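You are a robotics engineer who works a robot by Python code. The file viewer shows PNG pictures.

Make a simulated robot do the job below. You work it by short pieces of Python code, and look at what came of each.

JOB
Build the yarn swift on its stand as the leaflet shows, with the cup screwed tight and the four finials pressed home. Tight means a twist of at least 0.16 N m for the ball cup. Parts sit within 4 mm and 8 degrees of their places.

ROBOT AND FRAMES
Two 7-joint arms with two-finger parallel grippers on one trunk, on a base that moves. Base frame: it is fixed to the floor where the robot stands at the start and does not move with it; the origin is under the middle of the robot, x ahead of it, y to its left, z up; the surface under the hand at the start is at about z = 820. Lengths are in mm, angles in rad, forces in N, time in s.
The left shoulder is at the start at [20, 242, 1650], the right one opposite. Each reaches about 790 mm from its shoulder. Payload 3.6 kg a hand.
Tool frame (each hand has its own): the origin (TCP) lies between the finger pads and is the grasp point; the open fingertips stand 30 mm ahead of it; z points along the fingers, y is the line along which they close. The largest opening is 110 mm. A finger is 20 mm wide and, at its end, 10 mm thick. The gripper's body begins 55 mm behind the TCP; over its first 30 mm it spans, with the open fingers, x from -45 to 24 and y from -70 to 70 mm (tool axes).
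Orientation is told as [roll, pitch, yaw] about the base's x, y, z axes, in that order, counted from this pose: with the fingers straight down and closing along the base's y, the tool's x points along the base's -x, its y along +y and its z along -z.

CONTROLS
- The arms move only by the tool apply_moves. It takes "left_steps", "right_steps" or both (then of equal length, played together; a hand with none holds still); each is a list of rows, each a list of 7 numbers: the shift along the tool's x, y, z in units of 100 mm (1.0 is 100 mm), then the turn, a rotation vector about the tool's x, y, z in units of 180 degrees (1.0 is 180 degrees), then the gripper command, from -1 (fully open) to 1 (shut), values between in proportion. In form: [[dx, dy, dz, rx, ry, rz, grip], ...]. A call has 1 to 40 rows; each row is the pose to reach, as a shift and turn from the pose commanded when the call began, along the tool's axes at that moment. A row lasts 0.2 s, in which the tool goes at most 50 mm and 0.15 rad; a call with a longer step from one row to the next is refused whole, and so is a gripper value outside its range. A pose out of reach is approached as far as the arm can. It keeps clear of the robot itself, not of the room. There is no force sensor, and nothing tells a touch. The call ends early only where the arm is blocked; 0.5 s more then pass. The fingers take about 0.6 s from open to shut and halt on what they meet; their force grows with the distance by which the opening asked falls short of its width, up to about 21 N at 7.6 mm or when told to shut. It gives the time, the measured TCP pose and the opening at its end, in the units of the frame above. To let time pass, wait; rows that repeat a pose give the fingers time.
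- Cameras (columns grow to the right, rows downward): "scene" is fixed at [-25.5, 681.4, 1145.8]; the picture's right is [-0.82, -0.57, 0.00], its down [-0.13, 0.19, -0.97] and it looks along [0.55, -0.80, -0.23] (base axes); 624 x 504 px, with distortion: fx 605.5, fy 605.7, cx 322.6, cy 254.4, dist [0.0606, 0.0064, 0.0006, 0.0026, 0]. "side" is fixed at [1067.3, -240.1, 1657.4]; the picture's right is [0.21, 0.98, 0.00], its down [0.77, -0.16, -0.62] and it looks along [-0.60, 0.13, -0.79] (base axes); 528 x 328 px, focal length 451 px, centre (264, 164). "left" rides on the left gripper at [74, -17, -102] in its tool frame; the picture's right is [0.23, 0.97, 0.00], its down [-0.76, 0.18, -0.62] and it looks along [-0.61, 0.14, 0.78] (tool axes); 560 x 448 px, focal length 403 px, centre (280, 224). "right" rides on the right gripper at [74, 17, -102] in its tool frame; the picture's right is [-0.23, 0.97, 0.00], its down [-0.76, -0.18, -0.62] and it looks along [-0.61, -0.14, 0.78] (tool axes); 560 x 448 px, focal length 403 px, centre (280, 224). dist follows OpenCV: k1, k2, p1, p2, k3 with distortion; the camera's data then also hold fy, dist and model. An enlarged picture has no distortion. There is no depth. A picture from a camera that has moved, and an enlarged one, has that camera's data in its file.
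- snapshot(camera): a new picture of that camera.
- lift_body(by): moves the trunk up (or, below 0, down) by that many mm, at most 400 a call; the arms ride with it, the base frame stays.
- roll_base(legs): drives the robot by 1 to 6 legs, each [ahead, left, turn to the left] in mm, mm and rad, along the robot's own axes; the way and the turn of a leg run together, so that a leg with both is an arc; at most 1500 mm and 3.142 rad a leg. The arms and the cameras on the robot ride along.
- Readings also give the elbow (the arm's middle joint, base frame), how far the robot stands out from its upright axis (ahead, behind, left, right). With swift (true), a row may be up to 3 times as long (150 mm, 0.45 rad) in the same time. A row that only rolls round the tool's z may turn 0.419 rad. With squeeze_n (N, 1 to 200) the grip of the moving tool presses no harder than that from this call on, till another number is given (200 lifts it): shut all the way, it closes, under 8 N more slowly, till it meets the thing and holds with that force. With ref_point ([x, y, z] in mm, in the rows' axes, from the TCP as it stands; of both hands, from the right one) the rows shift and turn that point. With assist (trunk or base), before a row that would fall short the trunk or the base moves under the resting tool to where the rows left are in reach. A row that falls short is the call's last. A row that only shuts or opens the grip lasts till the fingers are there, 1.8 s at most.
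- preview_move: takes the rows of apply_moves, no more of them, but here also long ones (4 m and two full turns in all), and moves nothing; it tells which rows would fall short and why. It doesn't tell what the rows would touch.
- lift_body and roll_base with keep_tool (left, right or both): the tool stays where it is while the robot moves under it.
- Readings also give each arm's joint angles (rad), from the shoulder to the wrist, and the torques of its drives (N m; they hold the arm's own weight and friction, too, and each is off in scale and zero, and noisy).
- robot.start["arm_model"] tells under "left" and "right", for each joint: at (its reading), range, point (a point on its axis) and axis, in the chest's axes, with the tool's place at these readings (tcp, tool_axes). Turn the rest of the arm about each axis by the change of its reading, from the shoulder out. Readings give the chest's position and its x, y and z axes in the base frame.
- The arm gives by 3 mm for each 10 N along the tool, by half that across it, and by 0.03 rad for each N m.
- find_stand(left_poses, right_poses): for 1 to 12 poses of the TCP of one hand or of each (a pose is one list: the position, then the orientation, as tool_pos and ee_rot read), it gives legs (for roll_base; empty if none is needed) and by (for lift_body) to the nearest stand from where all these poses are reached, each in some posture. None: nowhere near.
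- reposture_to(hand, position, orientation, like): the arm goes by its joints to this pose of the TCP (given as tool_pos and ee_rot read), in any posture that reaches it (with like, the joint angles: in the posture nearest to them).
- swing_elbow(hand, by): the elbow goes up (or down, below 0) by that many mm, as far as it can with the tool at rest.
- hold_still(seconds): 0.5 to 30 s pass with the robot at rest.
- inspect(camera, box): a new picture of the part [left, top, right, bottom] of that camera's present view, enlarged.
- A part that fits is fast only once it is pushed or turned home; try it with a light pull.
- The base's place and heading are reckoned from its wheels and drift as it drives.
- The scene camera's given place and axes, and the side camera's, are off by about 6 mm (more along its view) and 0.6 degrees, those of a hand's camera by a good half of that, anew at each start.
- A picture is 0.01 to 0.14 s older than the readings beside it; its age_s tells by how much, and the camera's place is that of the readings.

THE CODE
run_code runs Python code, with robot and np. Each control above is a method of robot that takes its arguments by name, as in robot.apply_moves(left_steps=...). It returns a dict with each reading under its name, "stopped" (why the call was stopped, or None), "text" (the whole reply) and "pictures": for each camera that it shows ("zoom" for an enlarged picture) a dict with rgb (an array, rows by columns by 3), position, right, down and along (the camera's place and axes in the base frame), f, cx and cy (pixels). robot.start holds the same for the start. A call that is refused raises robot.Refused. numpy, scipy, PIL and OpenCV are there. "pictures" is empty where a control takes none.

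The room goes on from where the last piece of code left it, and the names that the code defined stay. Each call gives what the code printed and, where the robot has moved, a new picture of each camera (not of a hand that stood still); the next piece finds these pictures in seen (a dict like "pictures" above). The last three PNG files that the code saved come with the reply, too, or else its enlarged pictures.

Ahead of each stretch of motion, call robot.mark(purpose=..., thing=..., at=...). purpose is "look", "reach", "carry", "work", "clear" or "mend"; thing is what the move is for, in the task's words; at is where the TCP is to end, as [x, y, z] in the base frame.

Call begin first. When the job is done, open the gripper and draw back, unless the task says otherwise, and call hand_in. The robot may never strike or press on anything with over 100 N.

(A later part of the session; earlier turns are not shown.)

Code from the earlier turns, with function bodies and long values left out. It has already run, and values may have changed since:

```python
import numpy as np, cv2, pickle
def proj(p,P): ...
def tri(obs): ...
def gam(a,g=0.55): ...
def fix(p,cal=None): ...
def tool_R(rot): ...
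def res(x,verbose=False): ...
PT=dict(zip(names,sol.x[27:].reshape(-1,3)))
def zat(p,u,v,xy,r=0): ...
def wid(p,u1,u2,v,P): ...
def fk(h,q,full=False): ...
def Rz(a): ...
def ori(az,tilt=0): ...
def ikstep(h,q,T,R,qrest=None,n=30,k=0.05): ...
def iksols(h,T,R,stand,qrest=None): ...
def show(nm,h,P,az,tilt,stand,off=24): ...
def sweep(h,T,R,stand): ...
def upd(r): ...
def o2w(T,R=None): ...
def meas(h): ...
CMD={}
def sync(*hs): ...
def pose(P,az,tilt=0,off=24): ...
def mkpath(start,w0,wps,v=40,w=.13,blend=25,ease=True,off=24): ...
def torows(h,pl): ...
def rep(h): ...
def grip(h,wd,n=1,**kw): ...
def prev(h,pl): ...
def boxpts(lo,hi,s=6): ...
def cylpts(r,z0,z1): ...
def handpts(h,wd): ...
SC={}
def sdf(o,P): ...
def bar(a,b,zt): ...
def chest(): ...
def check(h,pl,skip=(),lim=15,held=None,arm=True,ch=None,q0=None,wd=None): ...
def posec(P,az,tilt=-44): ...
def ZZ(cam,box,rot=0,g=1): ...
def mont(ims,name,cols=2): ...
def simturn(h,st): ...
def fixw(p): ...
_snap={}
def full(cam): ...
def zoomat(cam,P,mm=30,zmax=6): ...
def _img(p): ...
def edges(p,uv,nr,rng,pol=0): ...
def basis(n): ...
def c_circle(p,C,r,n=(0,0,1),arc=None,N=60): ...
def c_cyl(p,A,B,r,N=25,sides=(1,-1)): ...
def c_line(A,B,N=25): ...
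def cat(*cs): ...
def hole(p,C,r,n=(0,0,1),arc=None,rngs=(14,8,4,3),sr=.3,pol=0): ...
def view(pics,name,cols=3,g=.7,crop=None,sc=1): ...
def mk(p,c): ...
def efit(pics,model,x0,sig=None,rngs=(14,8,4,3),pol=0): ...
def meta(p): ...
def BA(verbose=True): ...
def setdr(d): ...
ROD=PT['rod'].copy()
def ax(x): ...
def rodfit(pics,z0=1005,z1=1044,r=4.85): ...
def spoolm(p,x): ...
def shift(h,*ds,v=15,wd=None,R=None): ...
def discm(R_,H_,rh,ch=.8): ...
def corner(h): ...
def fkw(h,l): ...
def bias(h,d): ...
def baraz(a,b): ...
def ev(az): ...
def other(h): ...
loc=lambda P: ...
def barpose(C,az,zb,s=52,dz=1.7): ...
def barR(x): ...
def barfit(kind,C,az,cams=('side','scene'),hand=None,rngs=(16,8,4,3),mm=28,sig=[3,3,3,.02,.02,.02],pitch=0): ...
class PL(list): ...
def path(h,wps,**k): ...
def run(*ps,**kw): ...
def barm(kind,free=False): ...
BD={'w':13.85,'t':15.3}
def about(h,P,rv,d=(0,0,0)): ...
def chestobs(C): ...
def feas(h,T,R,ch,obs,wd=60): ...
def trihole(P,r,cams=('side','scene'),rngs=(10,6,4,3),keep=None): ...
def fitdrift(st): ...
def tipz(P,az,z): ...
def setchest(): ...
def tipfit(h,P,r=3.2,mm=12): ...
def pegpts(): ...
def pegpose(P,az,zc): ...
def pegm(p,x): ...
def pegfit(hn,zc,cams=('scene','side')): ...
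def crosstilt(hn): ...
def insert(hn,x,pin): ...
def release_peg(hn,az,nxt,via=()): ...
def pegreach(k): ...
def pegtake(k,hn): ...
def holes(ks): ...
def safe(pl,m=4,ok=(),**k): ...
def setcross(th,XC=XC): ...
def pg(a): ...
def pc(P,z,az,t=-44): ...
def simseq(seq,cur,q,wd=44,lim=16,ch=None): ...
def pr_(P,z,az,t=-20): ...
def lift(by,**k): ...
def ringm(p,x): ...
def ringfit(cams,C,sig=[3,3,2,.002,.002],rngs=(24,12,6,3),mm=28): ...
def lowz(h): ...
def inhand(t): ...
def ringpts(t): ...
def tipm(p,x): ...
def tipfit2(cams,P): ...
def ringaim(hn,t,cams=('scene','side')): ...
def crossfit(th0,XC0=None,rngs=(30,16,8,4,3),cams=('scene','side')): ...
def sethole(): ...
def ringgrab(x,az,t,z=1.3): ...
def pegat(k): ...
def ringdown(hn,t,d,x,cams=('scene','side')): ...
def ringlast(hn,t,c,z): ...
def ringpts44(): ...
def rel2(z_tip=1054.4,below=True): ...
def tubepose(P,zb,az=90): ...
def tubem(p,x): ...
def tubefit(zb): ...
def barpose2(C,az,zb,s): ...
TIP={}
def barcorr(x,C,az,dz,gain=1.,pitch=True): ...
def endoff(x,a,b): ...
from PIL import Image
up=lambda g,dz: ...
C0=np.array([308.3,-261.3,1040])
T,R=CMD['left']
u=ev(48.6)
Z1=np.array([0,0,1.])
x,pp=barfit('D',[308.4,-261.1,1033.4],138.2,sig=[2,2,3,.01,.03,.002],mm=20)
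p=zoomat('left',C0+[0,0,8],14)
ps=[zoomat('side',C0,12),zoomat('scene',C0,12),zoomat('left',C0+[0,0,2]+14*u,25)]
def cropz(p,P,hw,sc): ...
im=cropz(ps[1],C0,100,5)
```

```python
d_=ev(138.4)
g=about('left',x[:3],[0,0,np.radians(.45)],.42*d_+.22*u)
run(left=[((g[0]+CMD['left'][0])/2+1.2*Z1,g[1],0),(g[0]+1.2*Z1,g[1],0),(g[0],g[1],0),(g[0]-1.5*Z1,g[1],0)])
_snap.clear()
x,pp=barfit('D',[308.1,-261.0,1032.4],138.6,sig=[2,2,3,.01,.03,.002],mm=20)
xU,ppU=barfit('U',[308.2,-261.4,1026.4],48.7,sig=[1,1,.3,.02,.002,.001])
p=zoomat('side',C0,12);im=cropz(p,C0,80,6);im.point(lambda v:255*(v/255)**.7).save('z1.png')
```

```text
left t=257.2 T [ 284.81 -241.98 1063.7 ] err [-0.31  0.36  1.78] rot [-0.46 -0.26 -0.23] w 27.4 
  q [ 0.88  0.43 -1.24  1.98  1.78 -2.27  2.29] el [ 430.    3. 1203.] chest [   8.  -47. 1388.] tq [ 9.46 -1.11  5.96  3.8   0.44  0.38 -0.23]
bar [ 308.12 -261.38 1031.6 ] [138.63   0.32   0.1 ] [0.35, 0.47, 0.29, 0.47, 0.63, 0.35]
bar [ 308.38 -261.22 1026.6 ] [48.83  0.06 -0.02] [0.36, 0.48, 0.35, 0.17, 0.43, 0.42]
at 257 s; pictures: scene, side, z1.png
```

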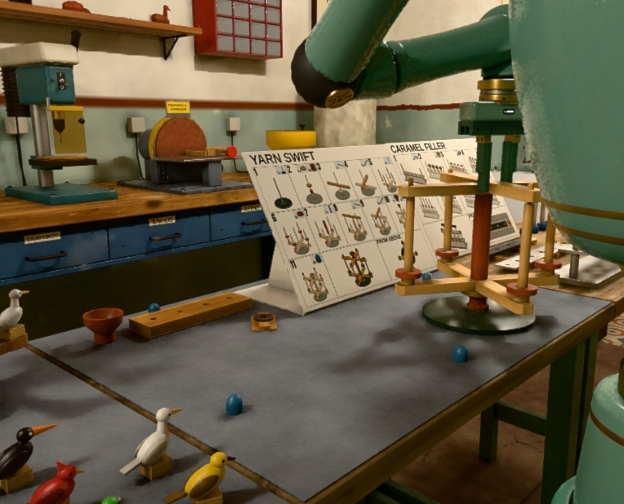

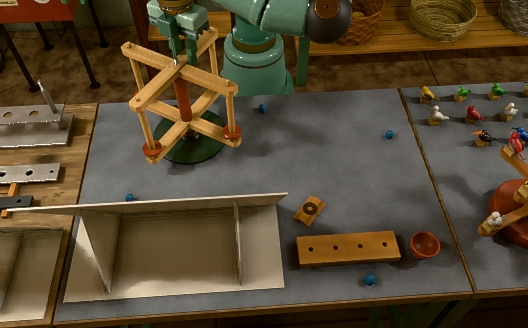

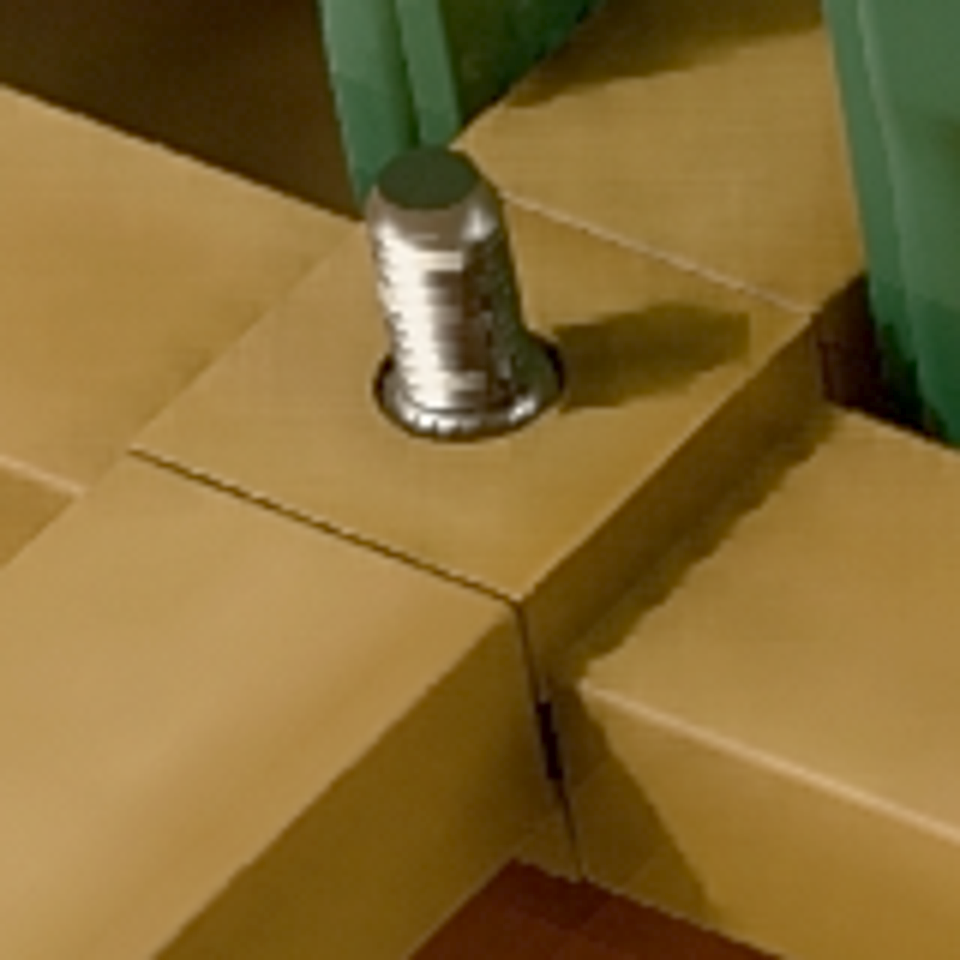

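```python
run(shift('left',.3*u-2*Z1,.4*u-5.6*Z1,v=4))
_snap.clear()
x,pp=barfit('D',[308.2,-261.3,1026.6],138.6,sig=[2,2,3,.01,.03,.002],mm=20)
view(pp,'z1.png',3)
```

```text
left t=257.8 T [ 285.99 -241.35 1058.7 ] err [0.62 0.68 2.38] rot [-0.46 -0.26 -0.23] w 27.4 
  q [ 0.87  0.42 -1.24  1.97  1.76 -2.26  2.28] el [ 429.    4. 1200.] chest [   8.  -47. 1388.] tq [10.2  -1.2   5.98  3.79  0.62  0.36 -0.22]
bar [ 308.39 -261.26 1027.  ] [138.65   0.31   0.08] [0.35, 0.43, 0.31, 0.43, 0.49, 0.34]
at 258 s; pictures: scene, left, side, z1.png
```

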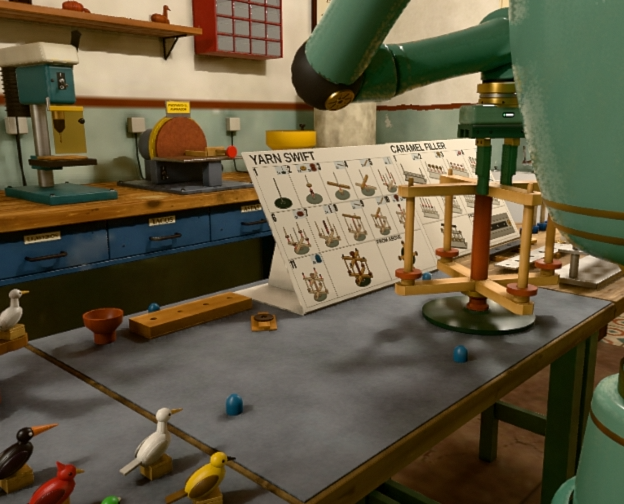

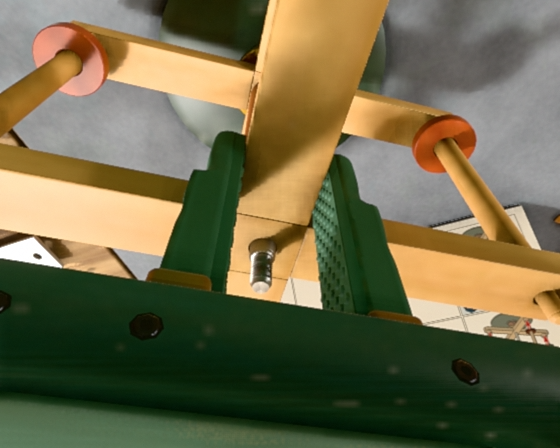

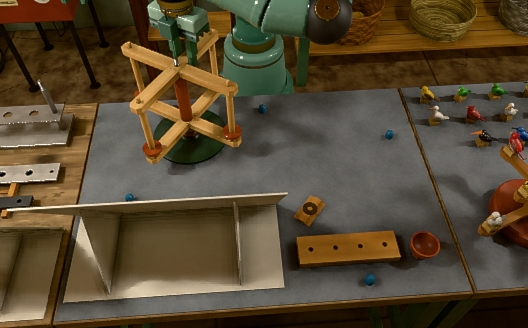

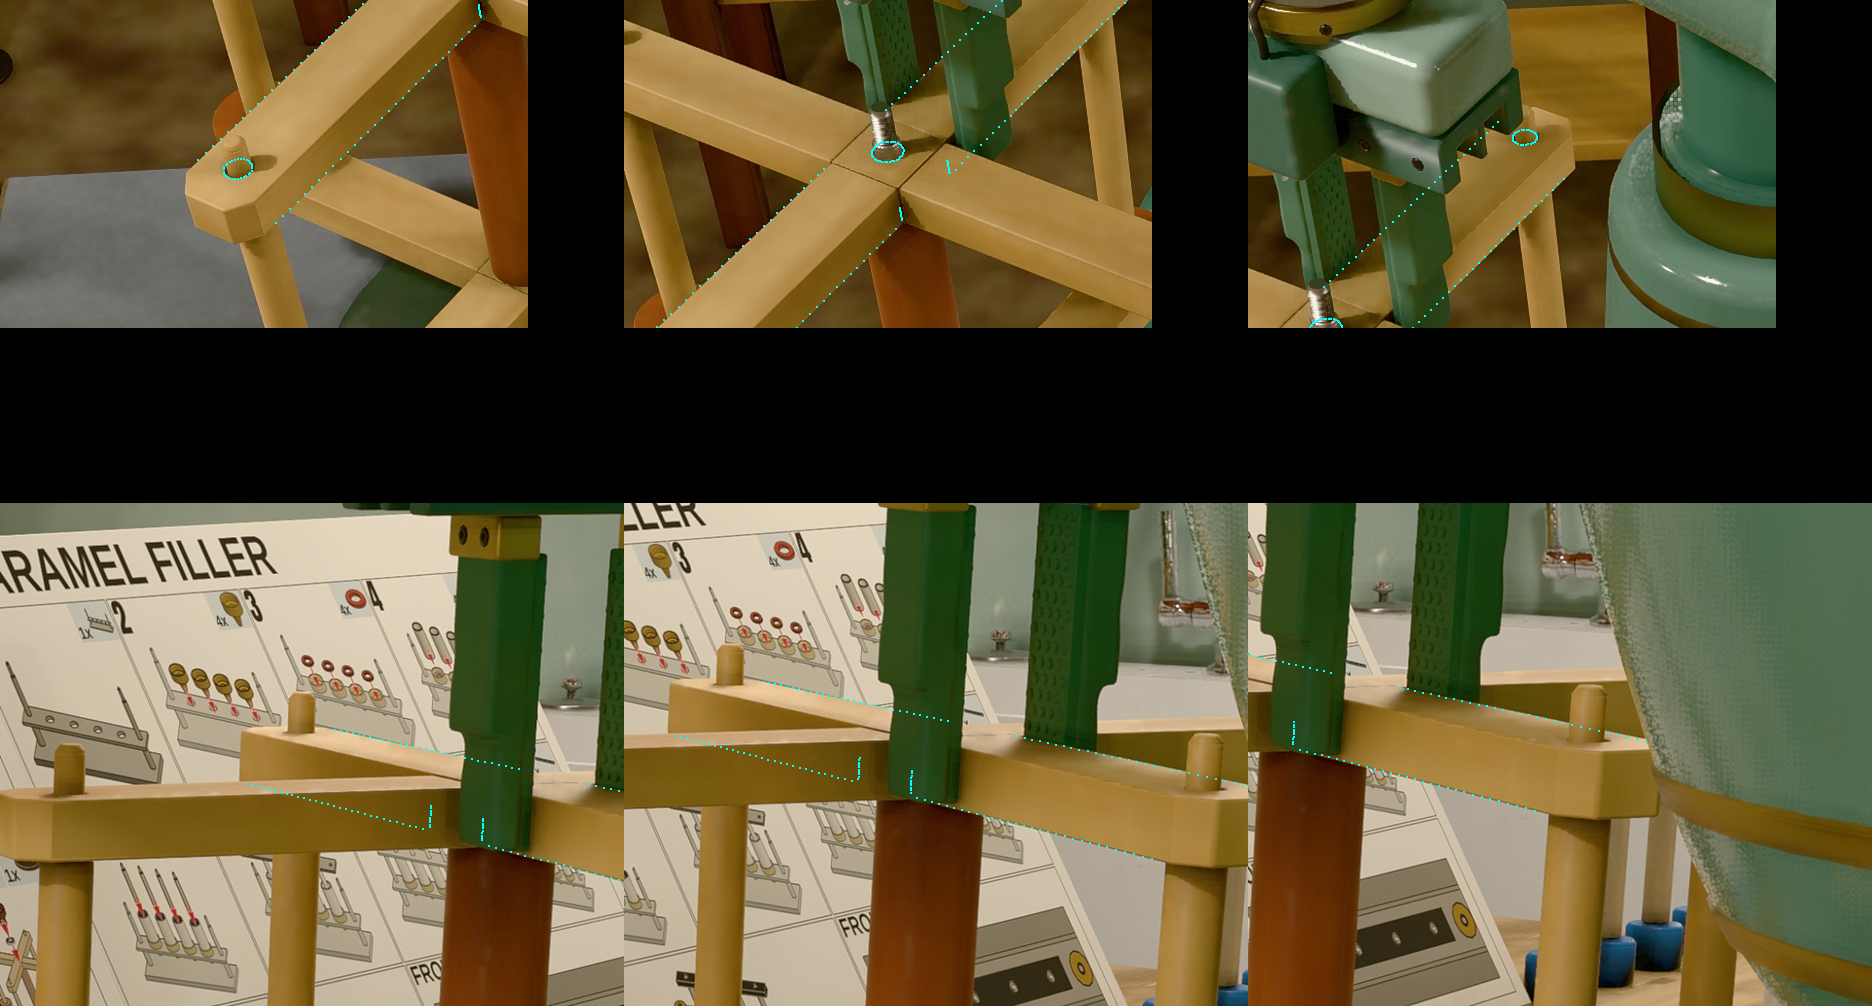

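```python
_snap.clear()
W0=PT['wash']
ps=[zoomat('side',W0,20),zoomat('scene',W0,20)]
a=cropz(ps[0],W0,110,4).point(lambda v:255*(v/255)**.6);a.save('z1.png')
b=cropz(ps[1],W0,130,4).point(lambda v:255*(v/255)**.6);b.save('z2.png')
r=robot.inspect(camera='scene',box=[366,186,426,246])['pictures']['zoom'];Image.fromarray(r['rgb']).resize((r['rgb'].shape[1]*2,r['rgb'].shape[0]*2),Image.BICUBIC).save('z3.png')
print(np.ravel(proj(ps[0],W0)),np.ravel(proj(ps[1],W0)))
```

```text
[264.34 164.  ] [308.81 250.34]
at 258 s; pictures: z1.png, z2.png, z3.png
```

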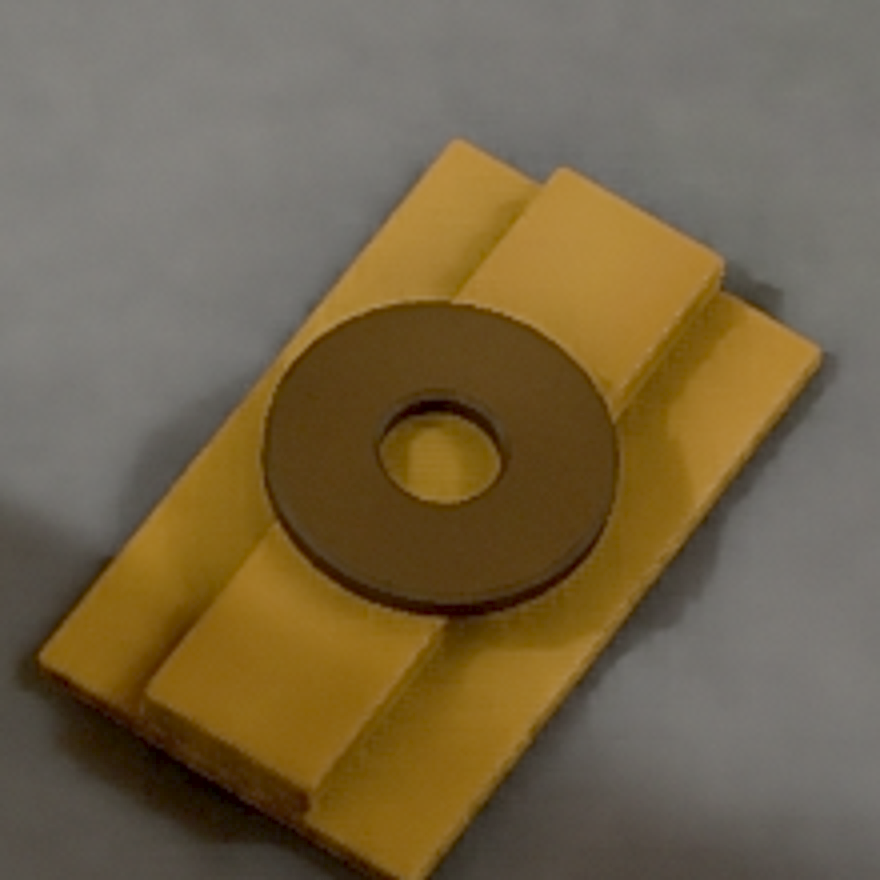

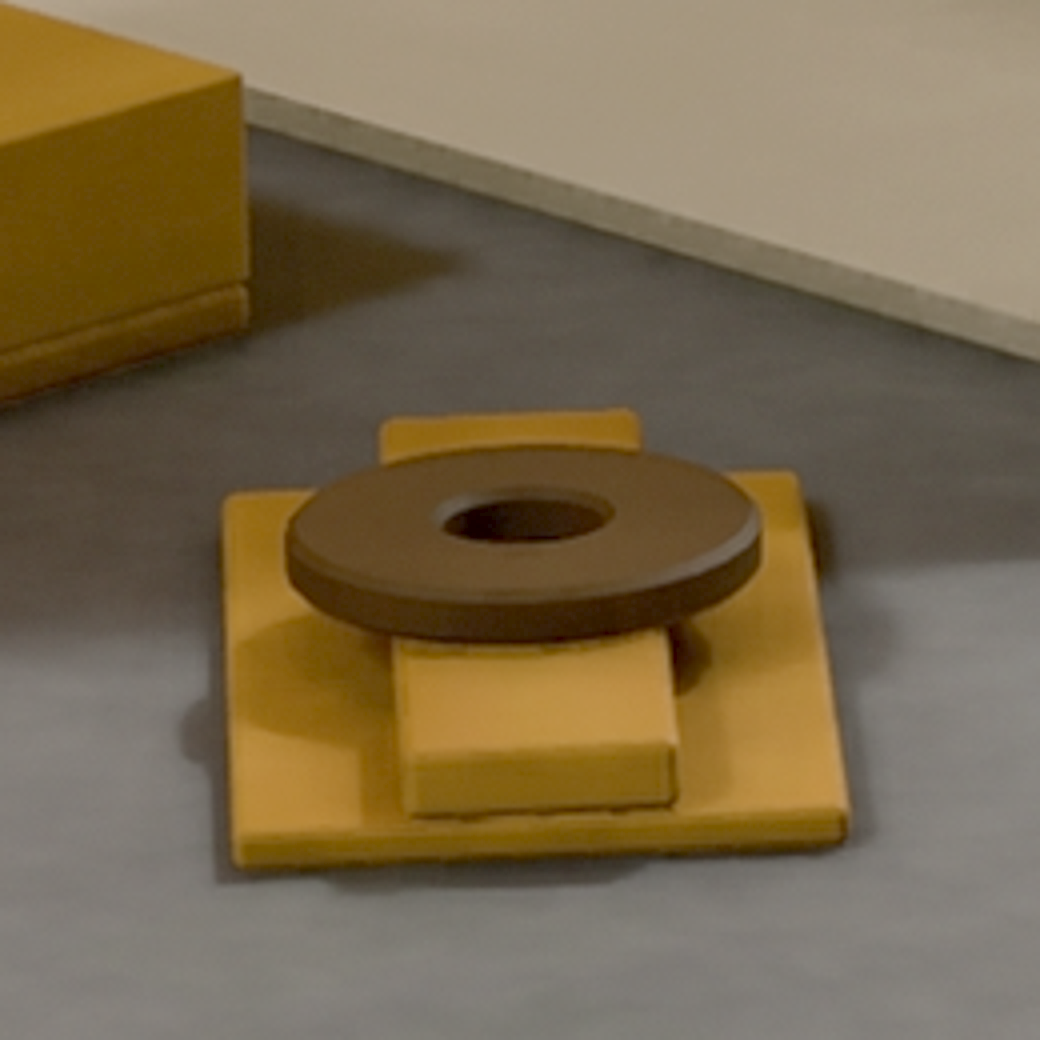

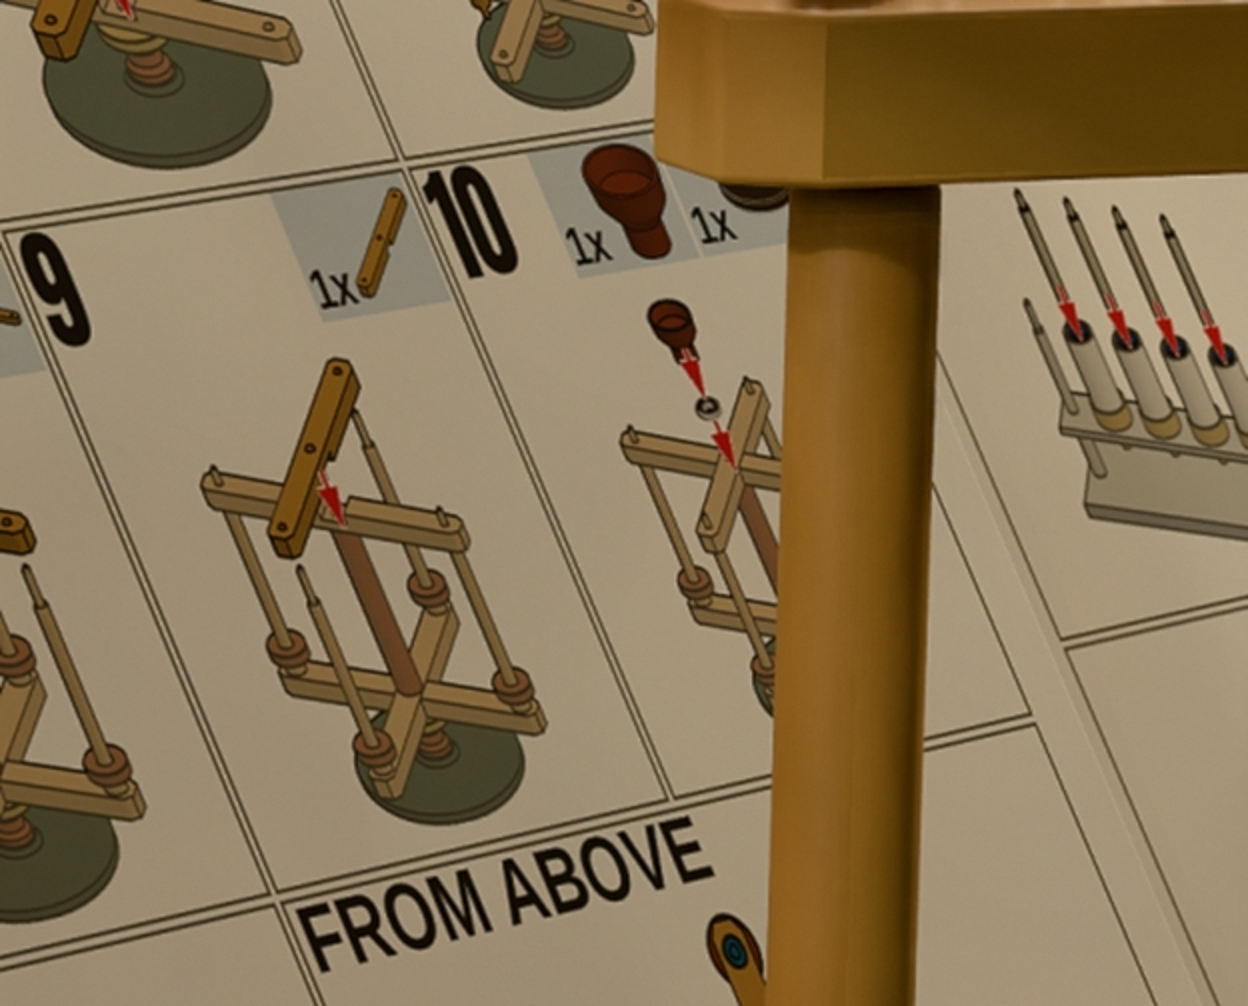

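```python
def uncrop(p,P,hw,sc,xy):
    uv=np.ravel(proj(p,np.array(P,float)));return np.array([int(uv[0]-hw)+xy[0]/sc,int(uv[1]-hw)+xy[1]/sc])
def hitz(p,uv,z):
    d=np.array(p['along'])+(uv[0]-p['cx'])/p['f']*np.array(p['right'])+(uv[1]-p['cy'])/p['f']*np.array(p['down']);o=np.array(p['position']);return o+d*(z-o[2])/d[2]
def tri2(*obs):
    A=np.zeros((3,3));b=np.zeros(3)
    for p,uv in obs:
        d=np.array(p['along'])+(uv[0]-p['cx'])/p['f']*np.array(p['right'])+(uv[1]-p['cy'])/p['f']*np.array(p['down']);d/=np.linalg.norm(d);M=np.eye(3)-np.outer(d,d);A+=M;b+=M@np.array(p['position'])
    return np.linalg.solve(A,b)
S=lambda xy:(ps[0],uncrop(ps[0],W0,110,4,xy));N=lambda xy:(ps[1],uncrop(ps[1],W0,130,4,xy))
pts={'rib near R':tri2(S((560,168)),N((675,742))),'rib near L':tri2(S((722,260)),N((405,752))),'rib far R':tri2(S((147,692)),N((635,410))),'rib far L':tri2(S((308,790)),N((381,420))),
 'plate near R':tri2(S((457,140)),N((848,808))),'plate near L':tri2(S((822,352)),N((235,832))),'plate far R':tri2(S((40,660)),N((797,473)))}
for k,v in pts.items():print(k,v)
d=pts['rib near R']+pts['rib near L']-pts['rib far R']-pts['rib far L'];print(np.degrees(np.arctan2(d[1],d[0])))
def washm(p,x): return cat(c_circle(p,x[:3]+ax(x)*.3,x[5],ax(x),(-60,60),30),c_circle(p,x[:3]+ax(x)*x[6],x[5]-.3,ax(x),(120,240),30),c_circle(p,x[:3]+ax(x)*x[6],5.6,ax(x),(-60,60),20))
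xw,q=efit(ps,washm,[577.8,-34,828,0,0,16,3.5],[2,2,2,.002,.002,.5,1],(14,8,4,3));print(xw,q);view(ps,'z1.png',2)
```

```text
rib near R [549.19 -14.01 827.72]
rib near L [562.15  -2.4  827.87]
rib far R [594.93 -65.42 827.73]
rib far L [607.89 -53.97 827.8 ]
plate near R [540.89 -21.18 822.7 ]
plate near L [570.55   4.98 822.86]
plate far R [586.71 -72.87 822.6 ]
131.6162724449581
[578.45 -33.82 828.11  -0.     0.    15.8    3.82] [1.0, 0.99]
at 258 s; pictures: z1.png
```

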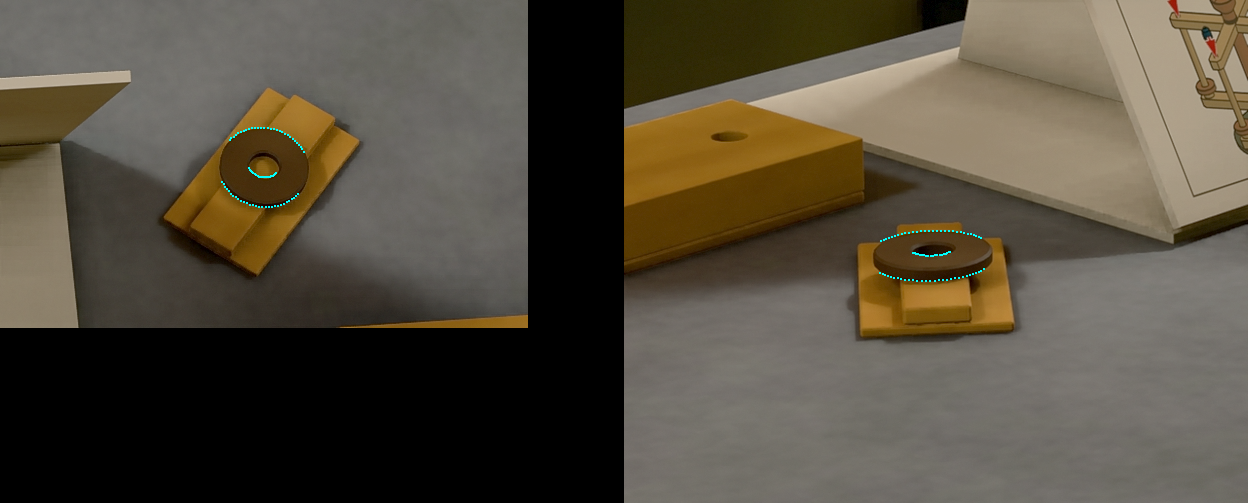

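```python
SC['D2']=bar(TIP['A'],TIP['C'],1042.3)
WC=xw[:3].copy();aW=131.6
T0,R0=CMD['left']
GW=tipz(WC,aW,825.2)
wp1=[(T0+[0,0,52],R0,46),(np.array([400,-150,1112.]),ori(135),48),(np.array([520,-45,1060.]),ori(aW),48),(*up(GW,80),48),(*up(GW,11),48)]
pl=mkpath(CMD['left'],44,wp1,blend=25)
q=check('left',pl,skip=('D2','U2','tube','rod','wash','table'),lim=40)
PW=tipz(ROD,aW,1043.3)
wp2=[up(GW,70),(np.array([520,-45,1060.]),ori(aW)),(np.array([420,-140,1116.]),ori(aW)),up(PW,42),up(PW,27)]
q=check('left',mkpath(GW,0,wp2,blend=25),q0=q,wd=32,skip=('wash','table'),lim=30)
print(robot.start['arm_model']['left'] and [j['range'] for j in (robot.start['arm_model']['left']['joints'] if 'joints' in robot.start['arm_model']['left'] else [])])
```

```text
left 16 rows; fing-pg0 20@6; body-leaf 31@15; upper-chest 34@1; fing-leaffoot 39@15; fing-leaf 39@15
  qmin [ 0.34  0.43 -1.24  1.24  1.31 -2.31  0.57] qmax [ 1.01  1.16 -0.61  2.16  1.98 -1.43  2.38]
left 15 rows; fing-rod 14@14; fing-D2 28@14; fing-U2 28@14
  qmin [ 0.33  0.41 -1.17  1.28  1.33 -2.37  0.59] qmax [ 1.    1.14 -0.59  2.14  2.01 -1.46  2.2 ]
[]
at 258 s; pictures: none, as the robot has not moved
```

```python
robot.mark(purpose='clear',thing='upper notch-down arm',at=list(map(float,T0+[0,0,52])))
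grip('left',44)
robot.mark(purpose='reach',thing='dark washer',at=list(map(float,GW[0])))
run(path('left',wp1,blend=25))
_snap.clear()
xD,pp=barfit('D',[308.3,-261.3,1026.6],138.6,sig=[2,2,1,.02,.02,.002])
p=zoomat('left',WC+[0,0,4],22);x,q=hole(p,WC+[0,0,3.8],5.6)[:2];print(x,q)
ps=[zoomat('scene',WC+[0,0,6],25),zoomat('side',WC+[0,0,6],25),p];view(ps,'z1.png',3)
```

```text
left t=258.4 T [ 284.79 -240.98 1057.  ] err [-0.59  1.06  0.68] rot [-0.34 -0.3  -0.11] w 44.1 
  q [ 0.87  0.42 -1.24  1.97  1.76 -2.26  2.28] el [ 430.    7. 1201.] chest [   8.  -47. 1388.] tq [11.02 -0.01  6.64  3.72 -0.03 -0.01 -0.17]
left t=262.1 T [578.73 -34.44 865.9 ] err [ 0.28 -0.62 -0.3 ] rot [-0.2   0.05 -0.16] w 48.4 
  q [ 0.36  0.81 -0.67  1.24  1.32 -1.41  0.56] el [ 422.  176. 1179.] chest [  10.  -47. 1388.] tq [ 8.21  8.94  5.55  3.28 -0.07  0.06 -0.11]
bar [ 308.5  -261.53 1026.63] [138.13  -0.03   0.09] [0.36, 0.51, 0.36, 0.39, 0.62, 0.51]
[577.63 -34.47 831.91] 5.506305887815949
at 262 s; pictures: scene, left, side, z1.png
```

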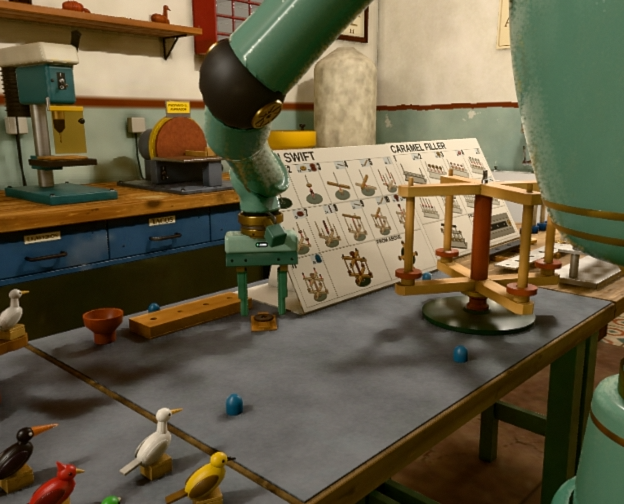

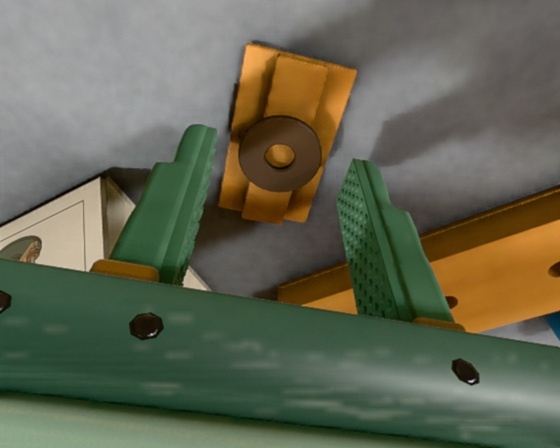

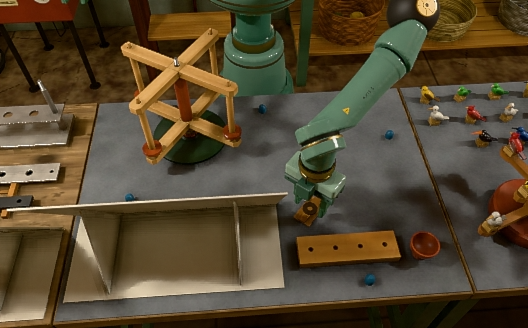

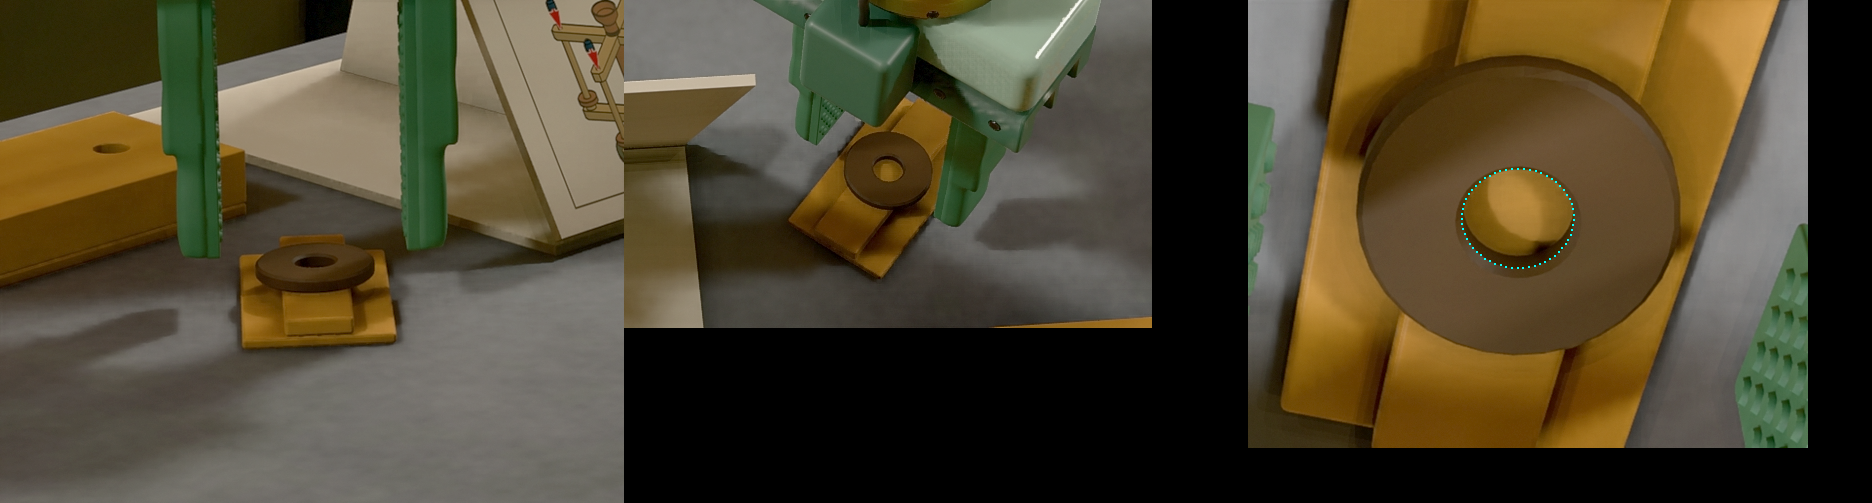

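```python
dl=-1.0*ev(41.6)
run(shift('left',dl+[0,0,-5],dl+[0,0,-11.3],v=10,wd=44))
grip('left',0)
_snap.clear()
ps=[zoomat('scene',WC+[0,0,6],25),zoomat('side',WC+[0,0,6],25),zoomat('left',WC+[0,0,4],25)];view(ps,'z1.png',3)
```

```text
left t=262.7 T [578.14 -34.85 856.4 ] err [ 0.44 -0.37  1.5 ] rot [-0.11  0.13 -0.16] w 44.1 
  q [ 0.36  0.78 -0.67  1.2   1.3  -1.38  0.54] el [ 419.  170. 1174.] chest [  10.  -47. 1388.] tq [ 8.93  7.64  5.63  3.42 -0.06  0.   -0.14]
left t=263.5 T [578.35 -35.25 856.1 ] err [ 0.65 -0.77  1.2 ] rot [-0.11  0.13 -0.16] w 30.8 
  q [ 0.36  0.78 -0.67  1.19  1.3  -1.38  0.54] el [ 420.  168. 1176.] chest [  10.  -47. 1388.] tq [ 8.4   8.28  5.52  3.1   0.   -0.08 -0.14]
at 264 s; pictures: scene, left, side, z1.png
```

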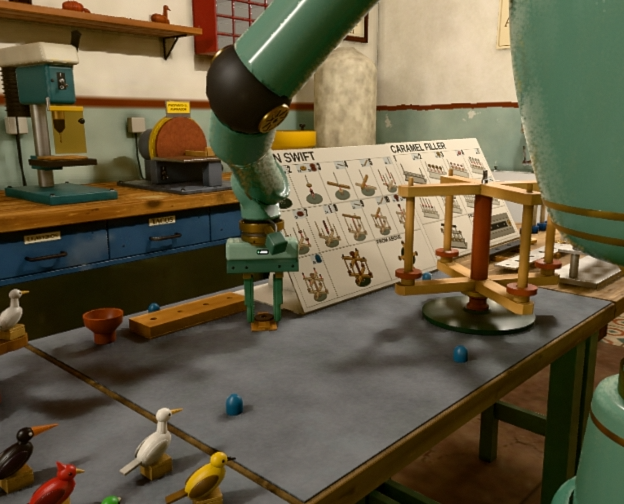

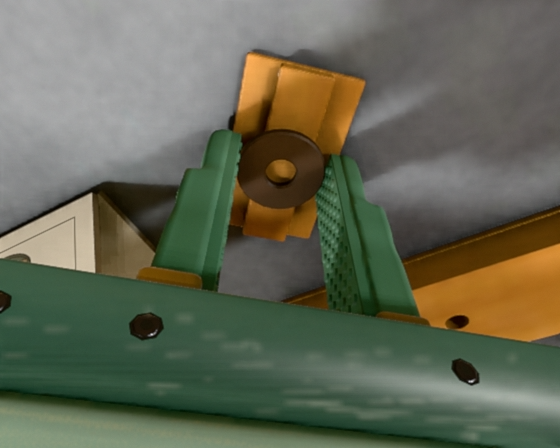

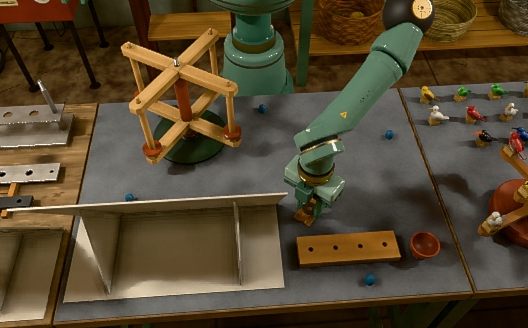

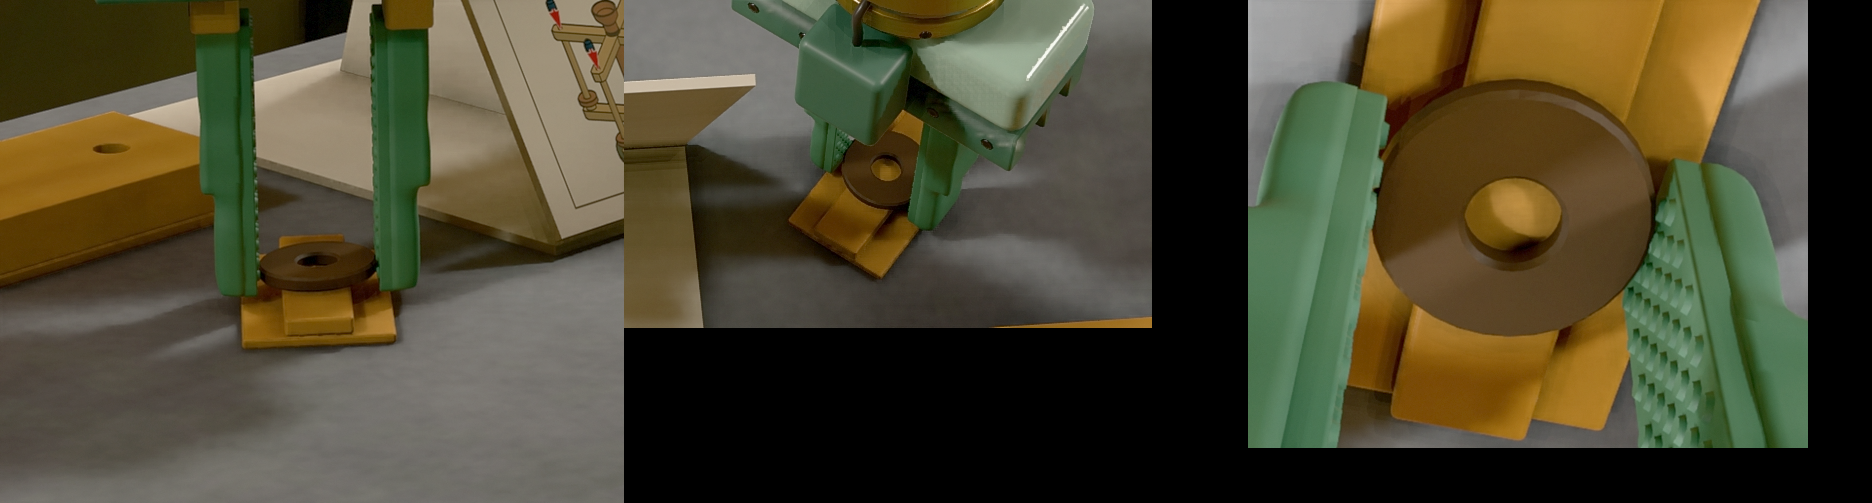

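```python
T0,R0=CMD['left']
PW=tipz(ROD,aW,1043.3)
wp2=[(T0+[0,0,70],R0),(np.array([520,-45,1060.]),ori(aW)),(np.array([420,-140,1116.]),ori(aW)),up(PW,42),up(PW,26)]
robot.mark(purpose='carry',thing='dark washer',at=list(map(float,PW[0])))
run(path('left',wp2,blend=25))
SC.pop('wash');SC['holder']=('box',np.array([578.4,-33.8,824]),Rz(np.radians(131.6)).T if False else SC['rack'][2],np.array([36,36,4]))
_snap.clear()
Wg=np.array([ROD[0],ROD[1],1071.5])
ps=[zoomat('scene',Wg,20),zoomat('side',Wg,20),zoomat('left',Wg+[0,0,2],25)]
def washm2(p,x): return washm(p,[*x[:5],15.8,3.8]) if False else cat(c_circle(p,x[:3]+ax(x)*.3,15.8,ax(x),(-50,50),30),c_circle(p,x[:3]+ax(x)*3.8,15.5,ax(x),(130,230),30),c_circle(p,x[:3]+ax(x)*3.8,5.6,ax(x),(-60,60),20))
xw,q=efit(ps[:2],washm2,[*Wg,0,0],[3,3,3,.05,.05],(20,12,6,3));print(xw,np.degrees(xw[3:]),q);view(ps,'z1.png',3)
```

```text
left t=267.0 T [ 309.92 -261.87 1100.  ] err [ 1.62 -0.37  0.7 ] rot [-0.2   0.05 -0.16] w 30.8 
  q [ 0.98  0.41 -1.18  1.92  1.93 -2.33  2.17] el [ 439.  -13. 1226.] chest [   9.  -47. 1389.] tq [11.47 -0.91  7.06  2.81 -0.08  0.07 -0.19]
[ 303.53 -260.87 1069.29    0.06   -0.06] [ 3.5 -3.2] [0.62, 0.62]
at 267 s; pictures: scene, left, side, z1.png
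```

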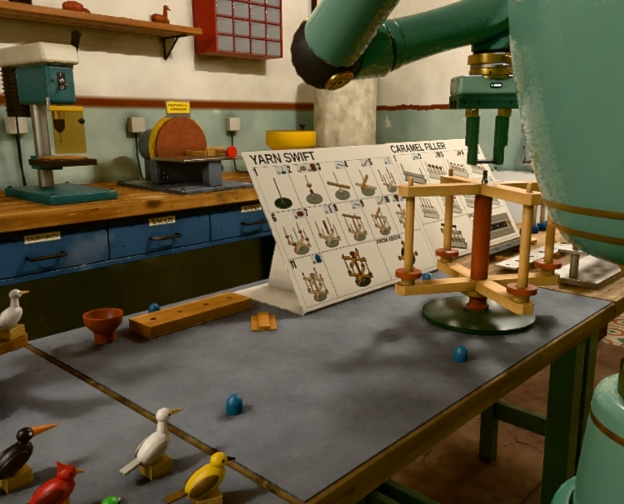

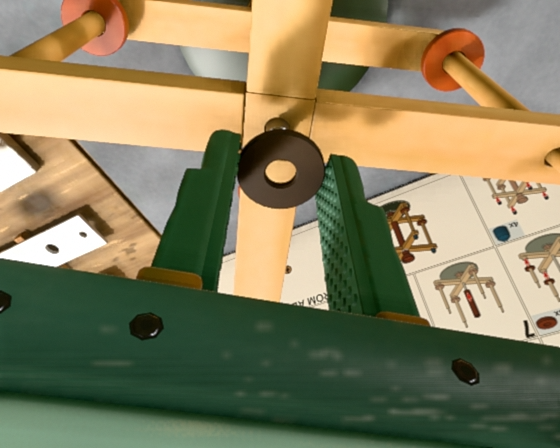

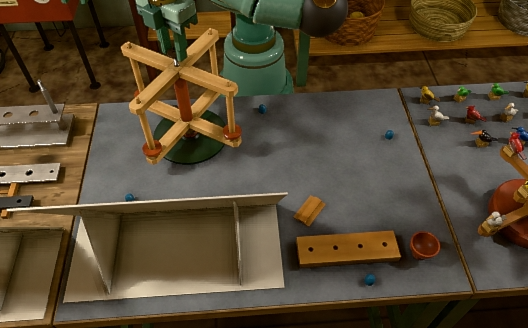

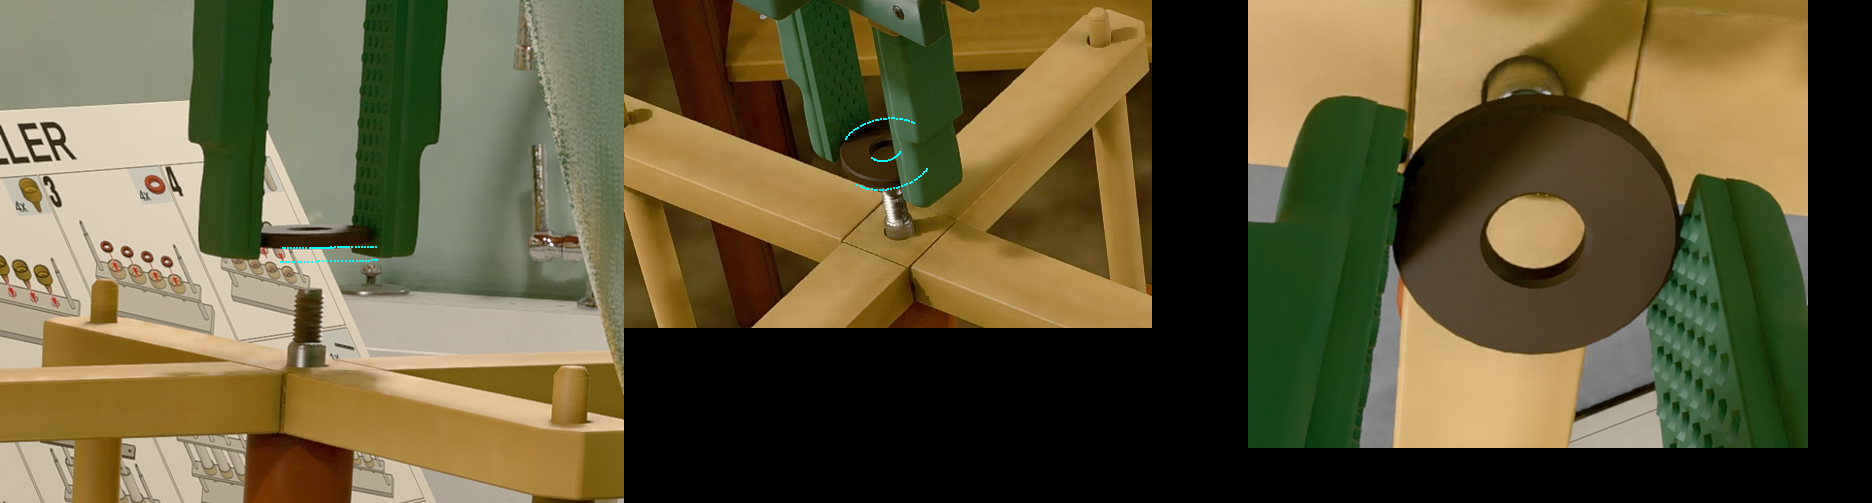

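```python
def washm3(p,x):
    steep=(p['position'][2]-x[2])/np.linalg.norm(p['position']-x[:3])>.3
    cs=[c_circle(p,x[:3]+ax(x)*.3,15.8,ax(x),(-55,10) if steep else (-30,30),24),c_circle(p,x[:3]+ax(x)*3.8,15.5,ax(x),(150,210),20)]
    if steep: cs.append(c_circle(p,x[:3]+ax(x)*3.6,5.6,ax(x),None,30))
    return cat(*cs)
Wg=np.array([308.5,-261.6,1073.8])
xw,q=efit(ps[:2],washm3,[*Wg,0,0],[1.5,1.5,1,.02,.02],(6,4,3));print(xw,np.degrees(xw[3:]),q);view(ps,'z1.png',3)
xh=hole(ps[2],Wg+[0,0,3.4],5.5)[0];print('hand',xh)
xc=hole(ps[2],[308.4,-261.4,1042.3],5.5,arc=(-80,80))[0];print('cross hole in hand cam',xc)
a=cropz(ps[0],Wg,70,6).point(lambda v:255*(v/255)**.6);b=cropz(ps[1],Wg,70,6).point(lambda v:255*(v/255)**.5)
im=Image.new('RGB',(1680,840));im.paste(a,(0,0));im.paste(b,(840,0));im.save('z2.png')
```

```text
[ 309.06 -260.76 1073.47    0.02    0.  ] [0.98 0.07] [0.86, 0.64]
hand [ 308.48 -260.56 1077.2 ]
cross hole in hand cam [ 307.19 -261.59 1042.3 ]
at 267 s; pictures: z1.png, z2.png
```

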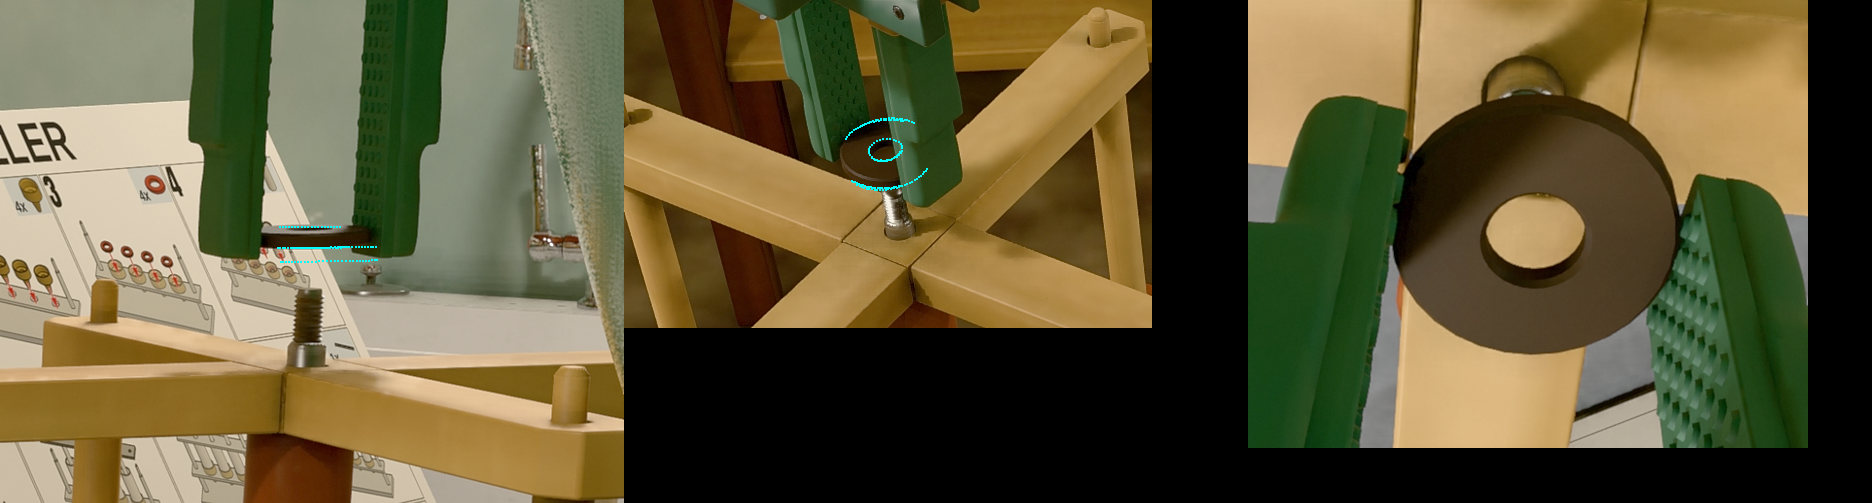

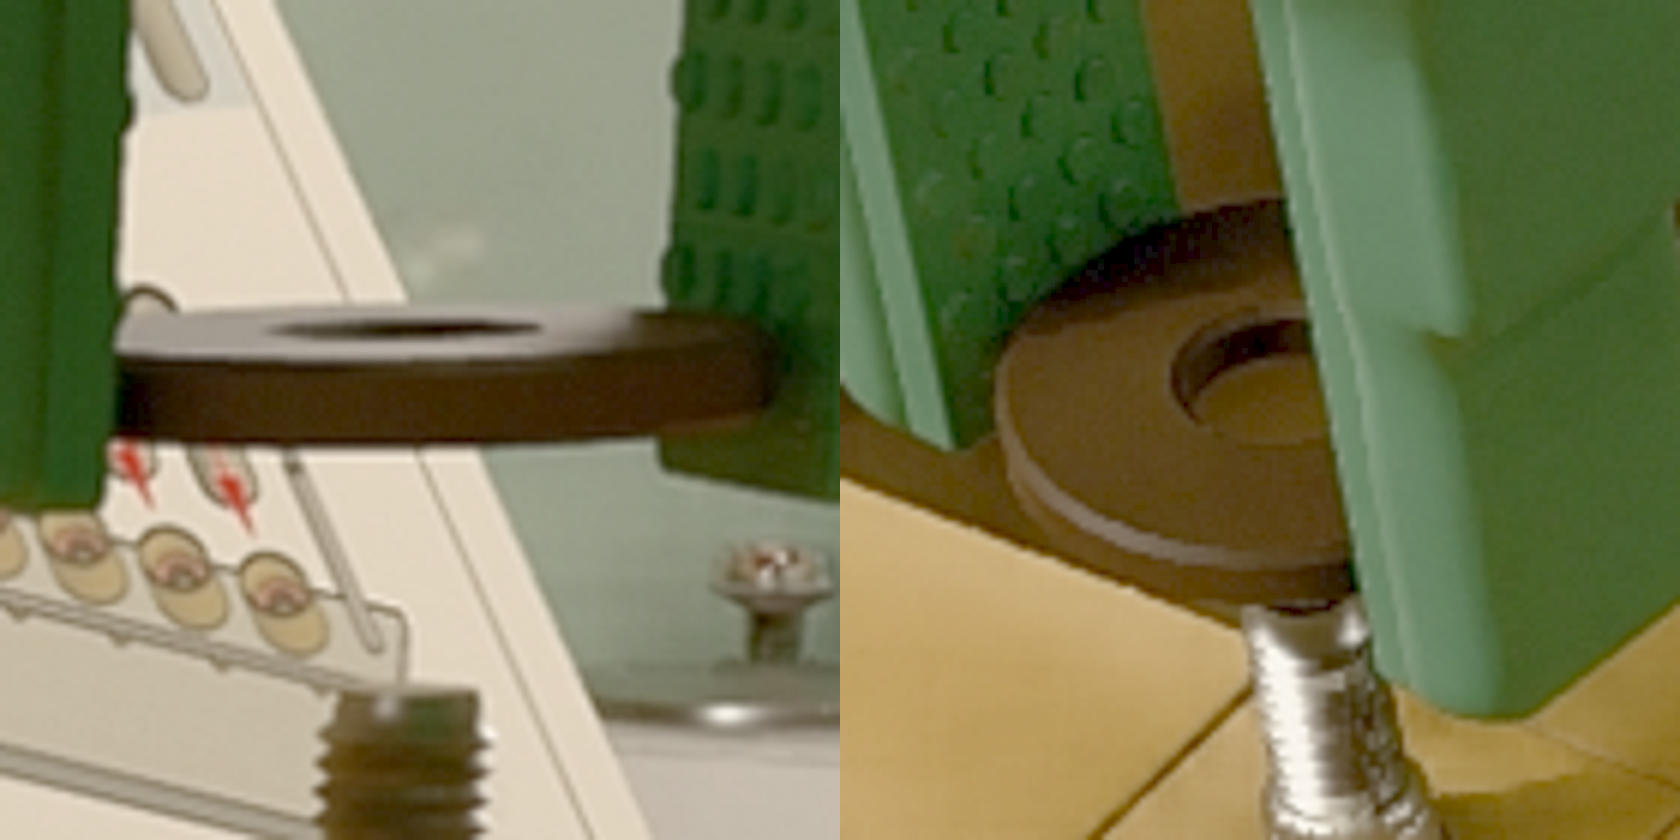

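```python
dl=np.array([-.7,-.65,0])
run(shift('left',dl+[0,0,-5],dl+[0,0,-22.5],v=12))
_snap.clear()
Wg=np.array([308.4,-261.4,1051])
ps=[zoomat('scene',Wg,20),zoomat('side',Wg,20),zoomat('left',Wg+[0,0,4],15)]
xw,q=efit(ps[:2],washm3,[*Wg,0,0],[1.5,1.5,1,.02,.02],(6,4,3));print(xw,np.degrees(xw[3:]),q);view(ps,'z1.png',3)
```

```text
left t=268.0 T [ 306.01 -261.45 1076.5 ] err [-1.59  0.7  -0.3 ] rot [-0.34 -0.22 -0.28] w 30.8 
  q [ 0.92  0.41 -1.18  1.9   1.83 -2.3   2.11] el [ 434.   -6. 1213.] chest [   9.  -48. 1389.] tq [11.37 -0.09  6.55  3.67 -0.05 -0.01 -0.12]
[ 307.29 -261.34 1050.98    0.      0.01] [0.26 0.82] [0.59, 0.69]
at 268 s; pictures: scene, left, side, z1.png
```

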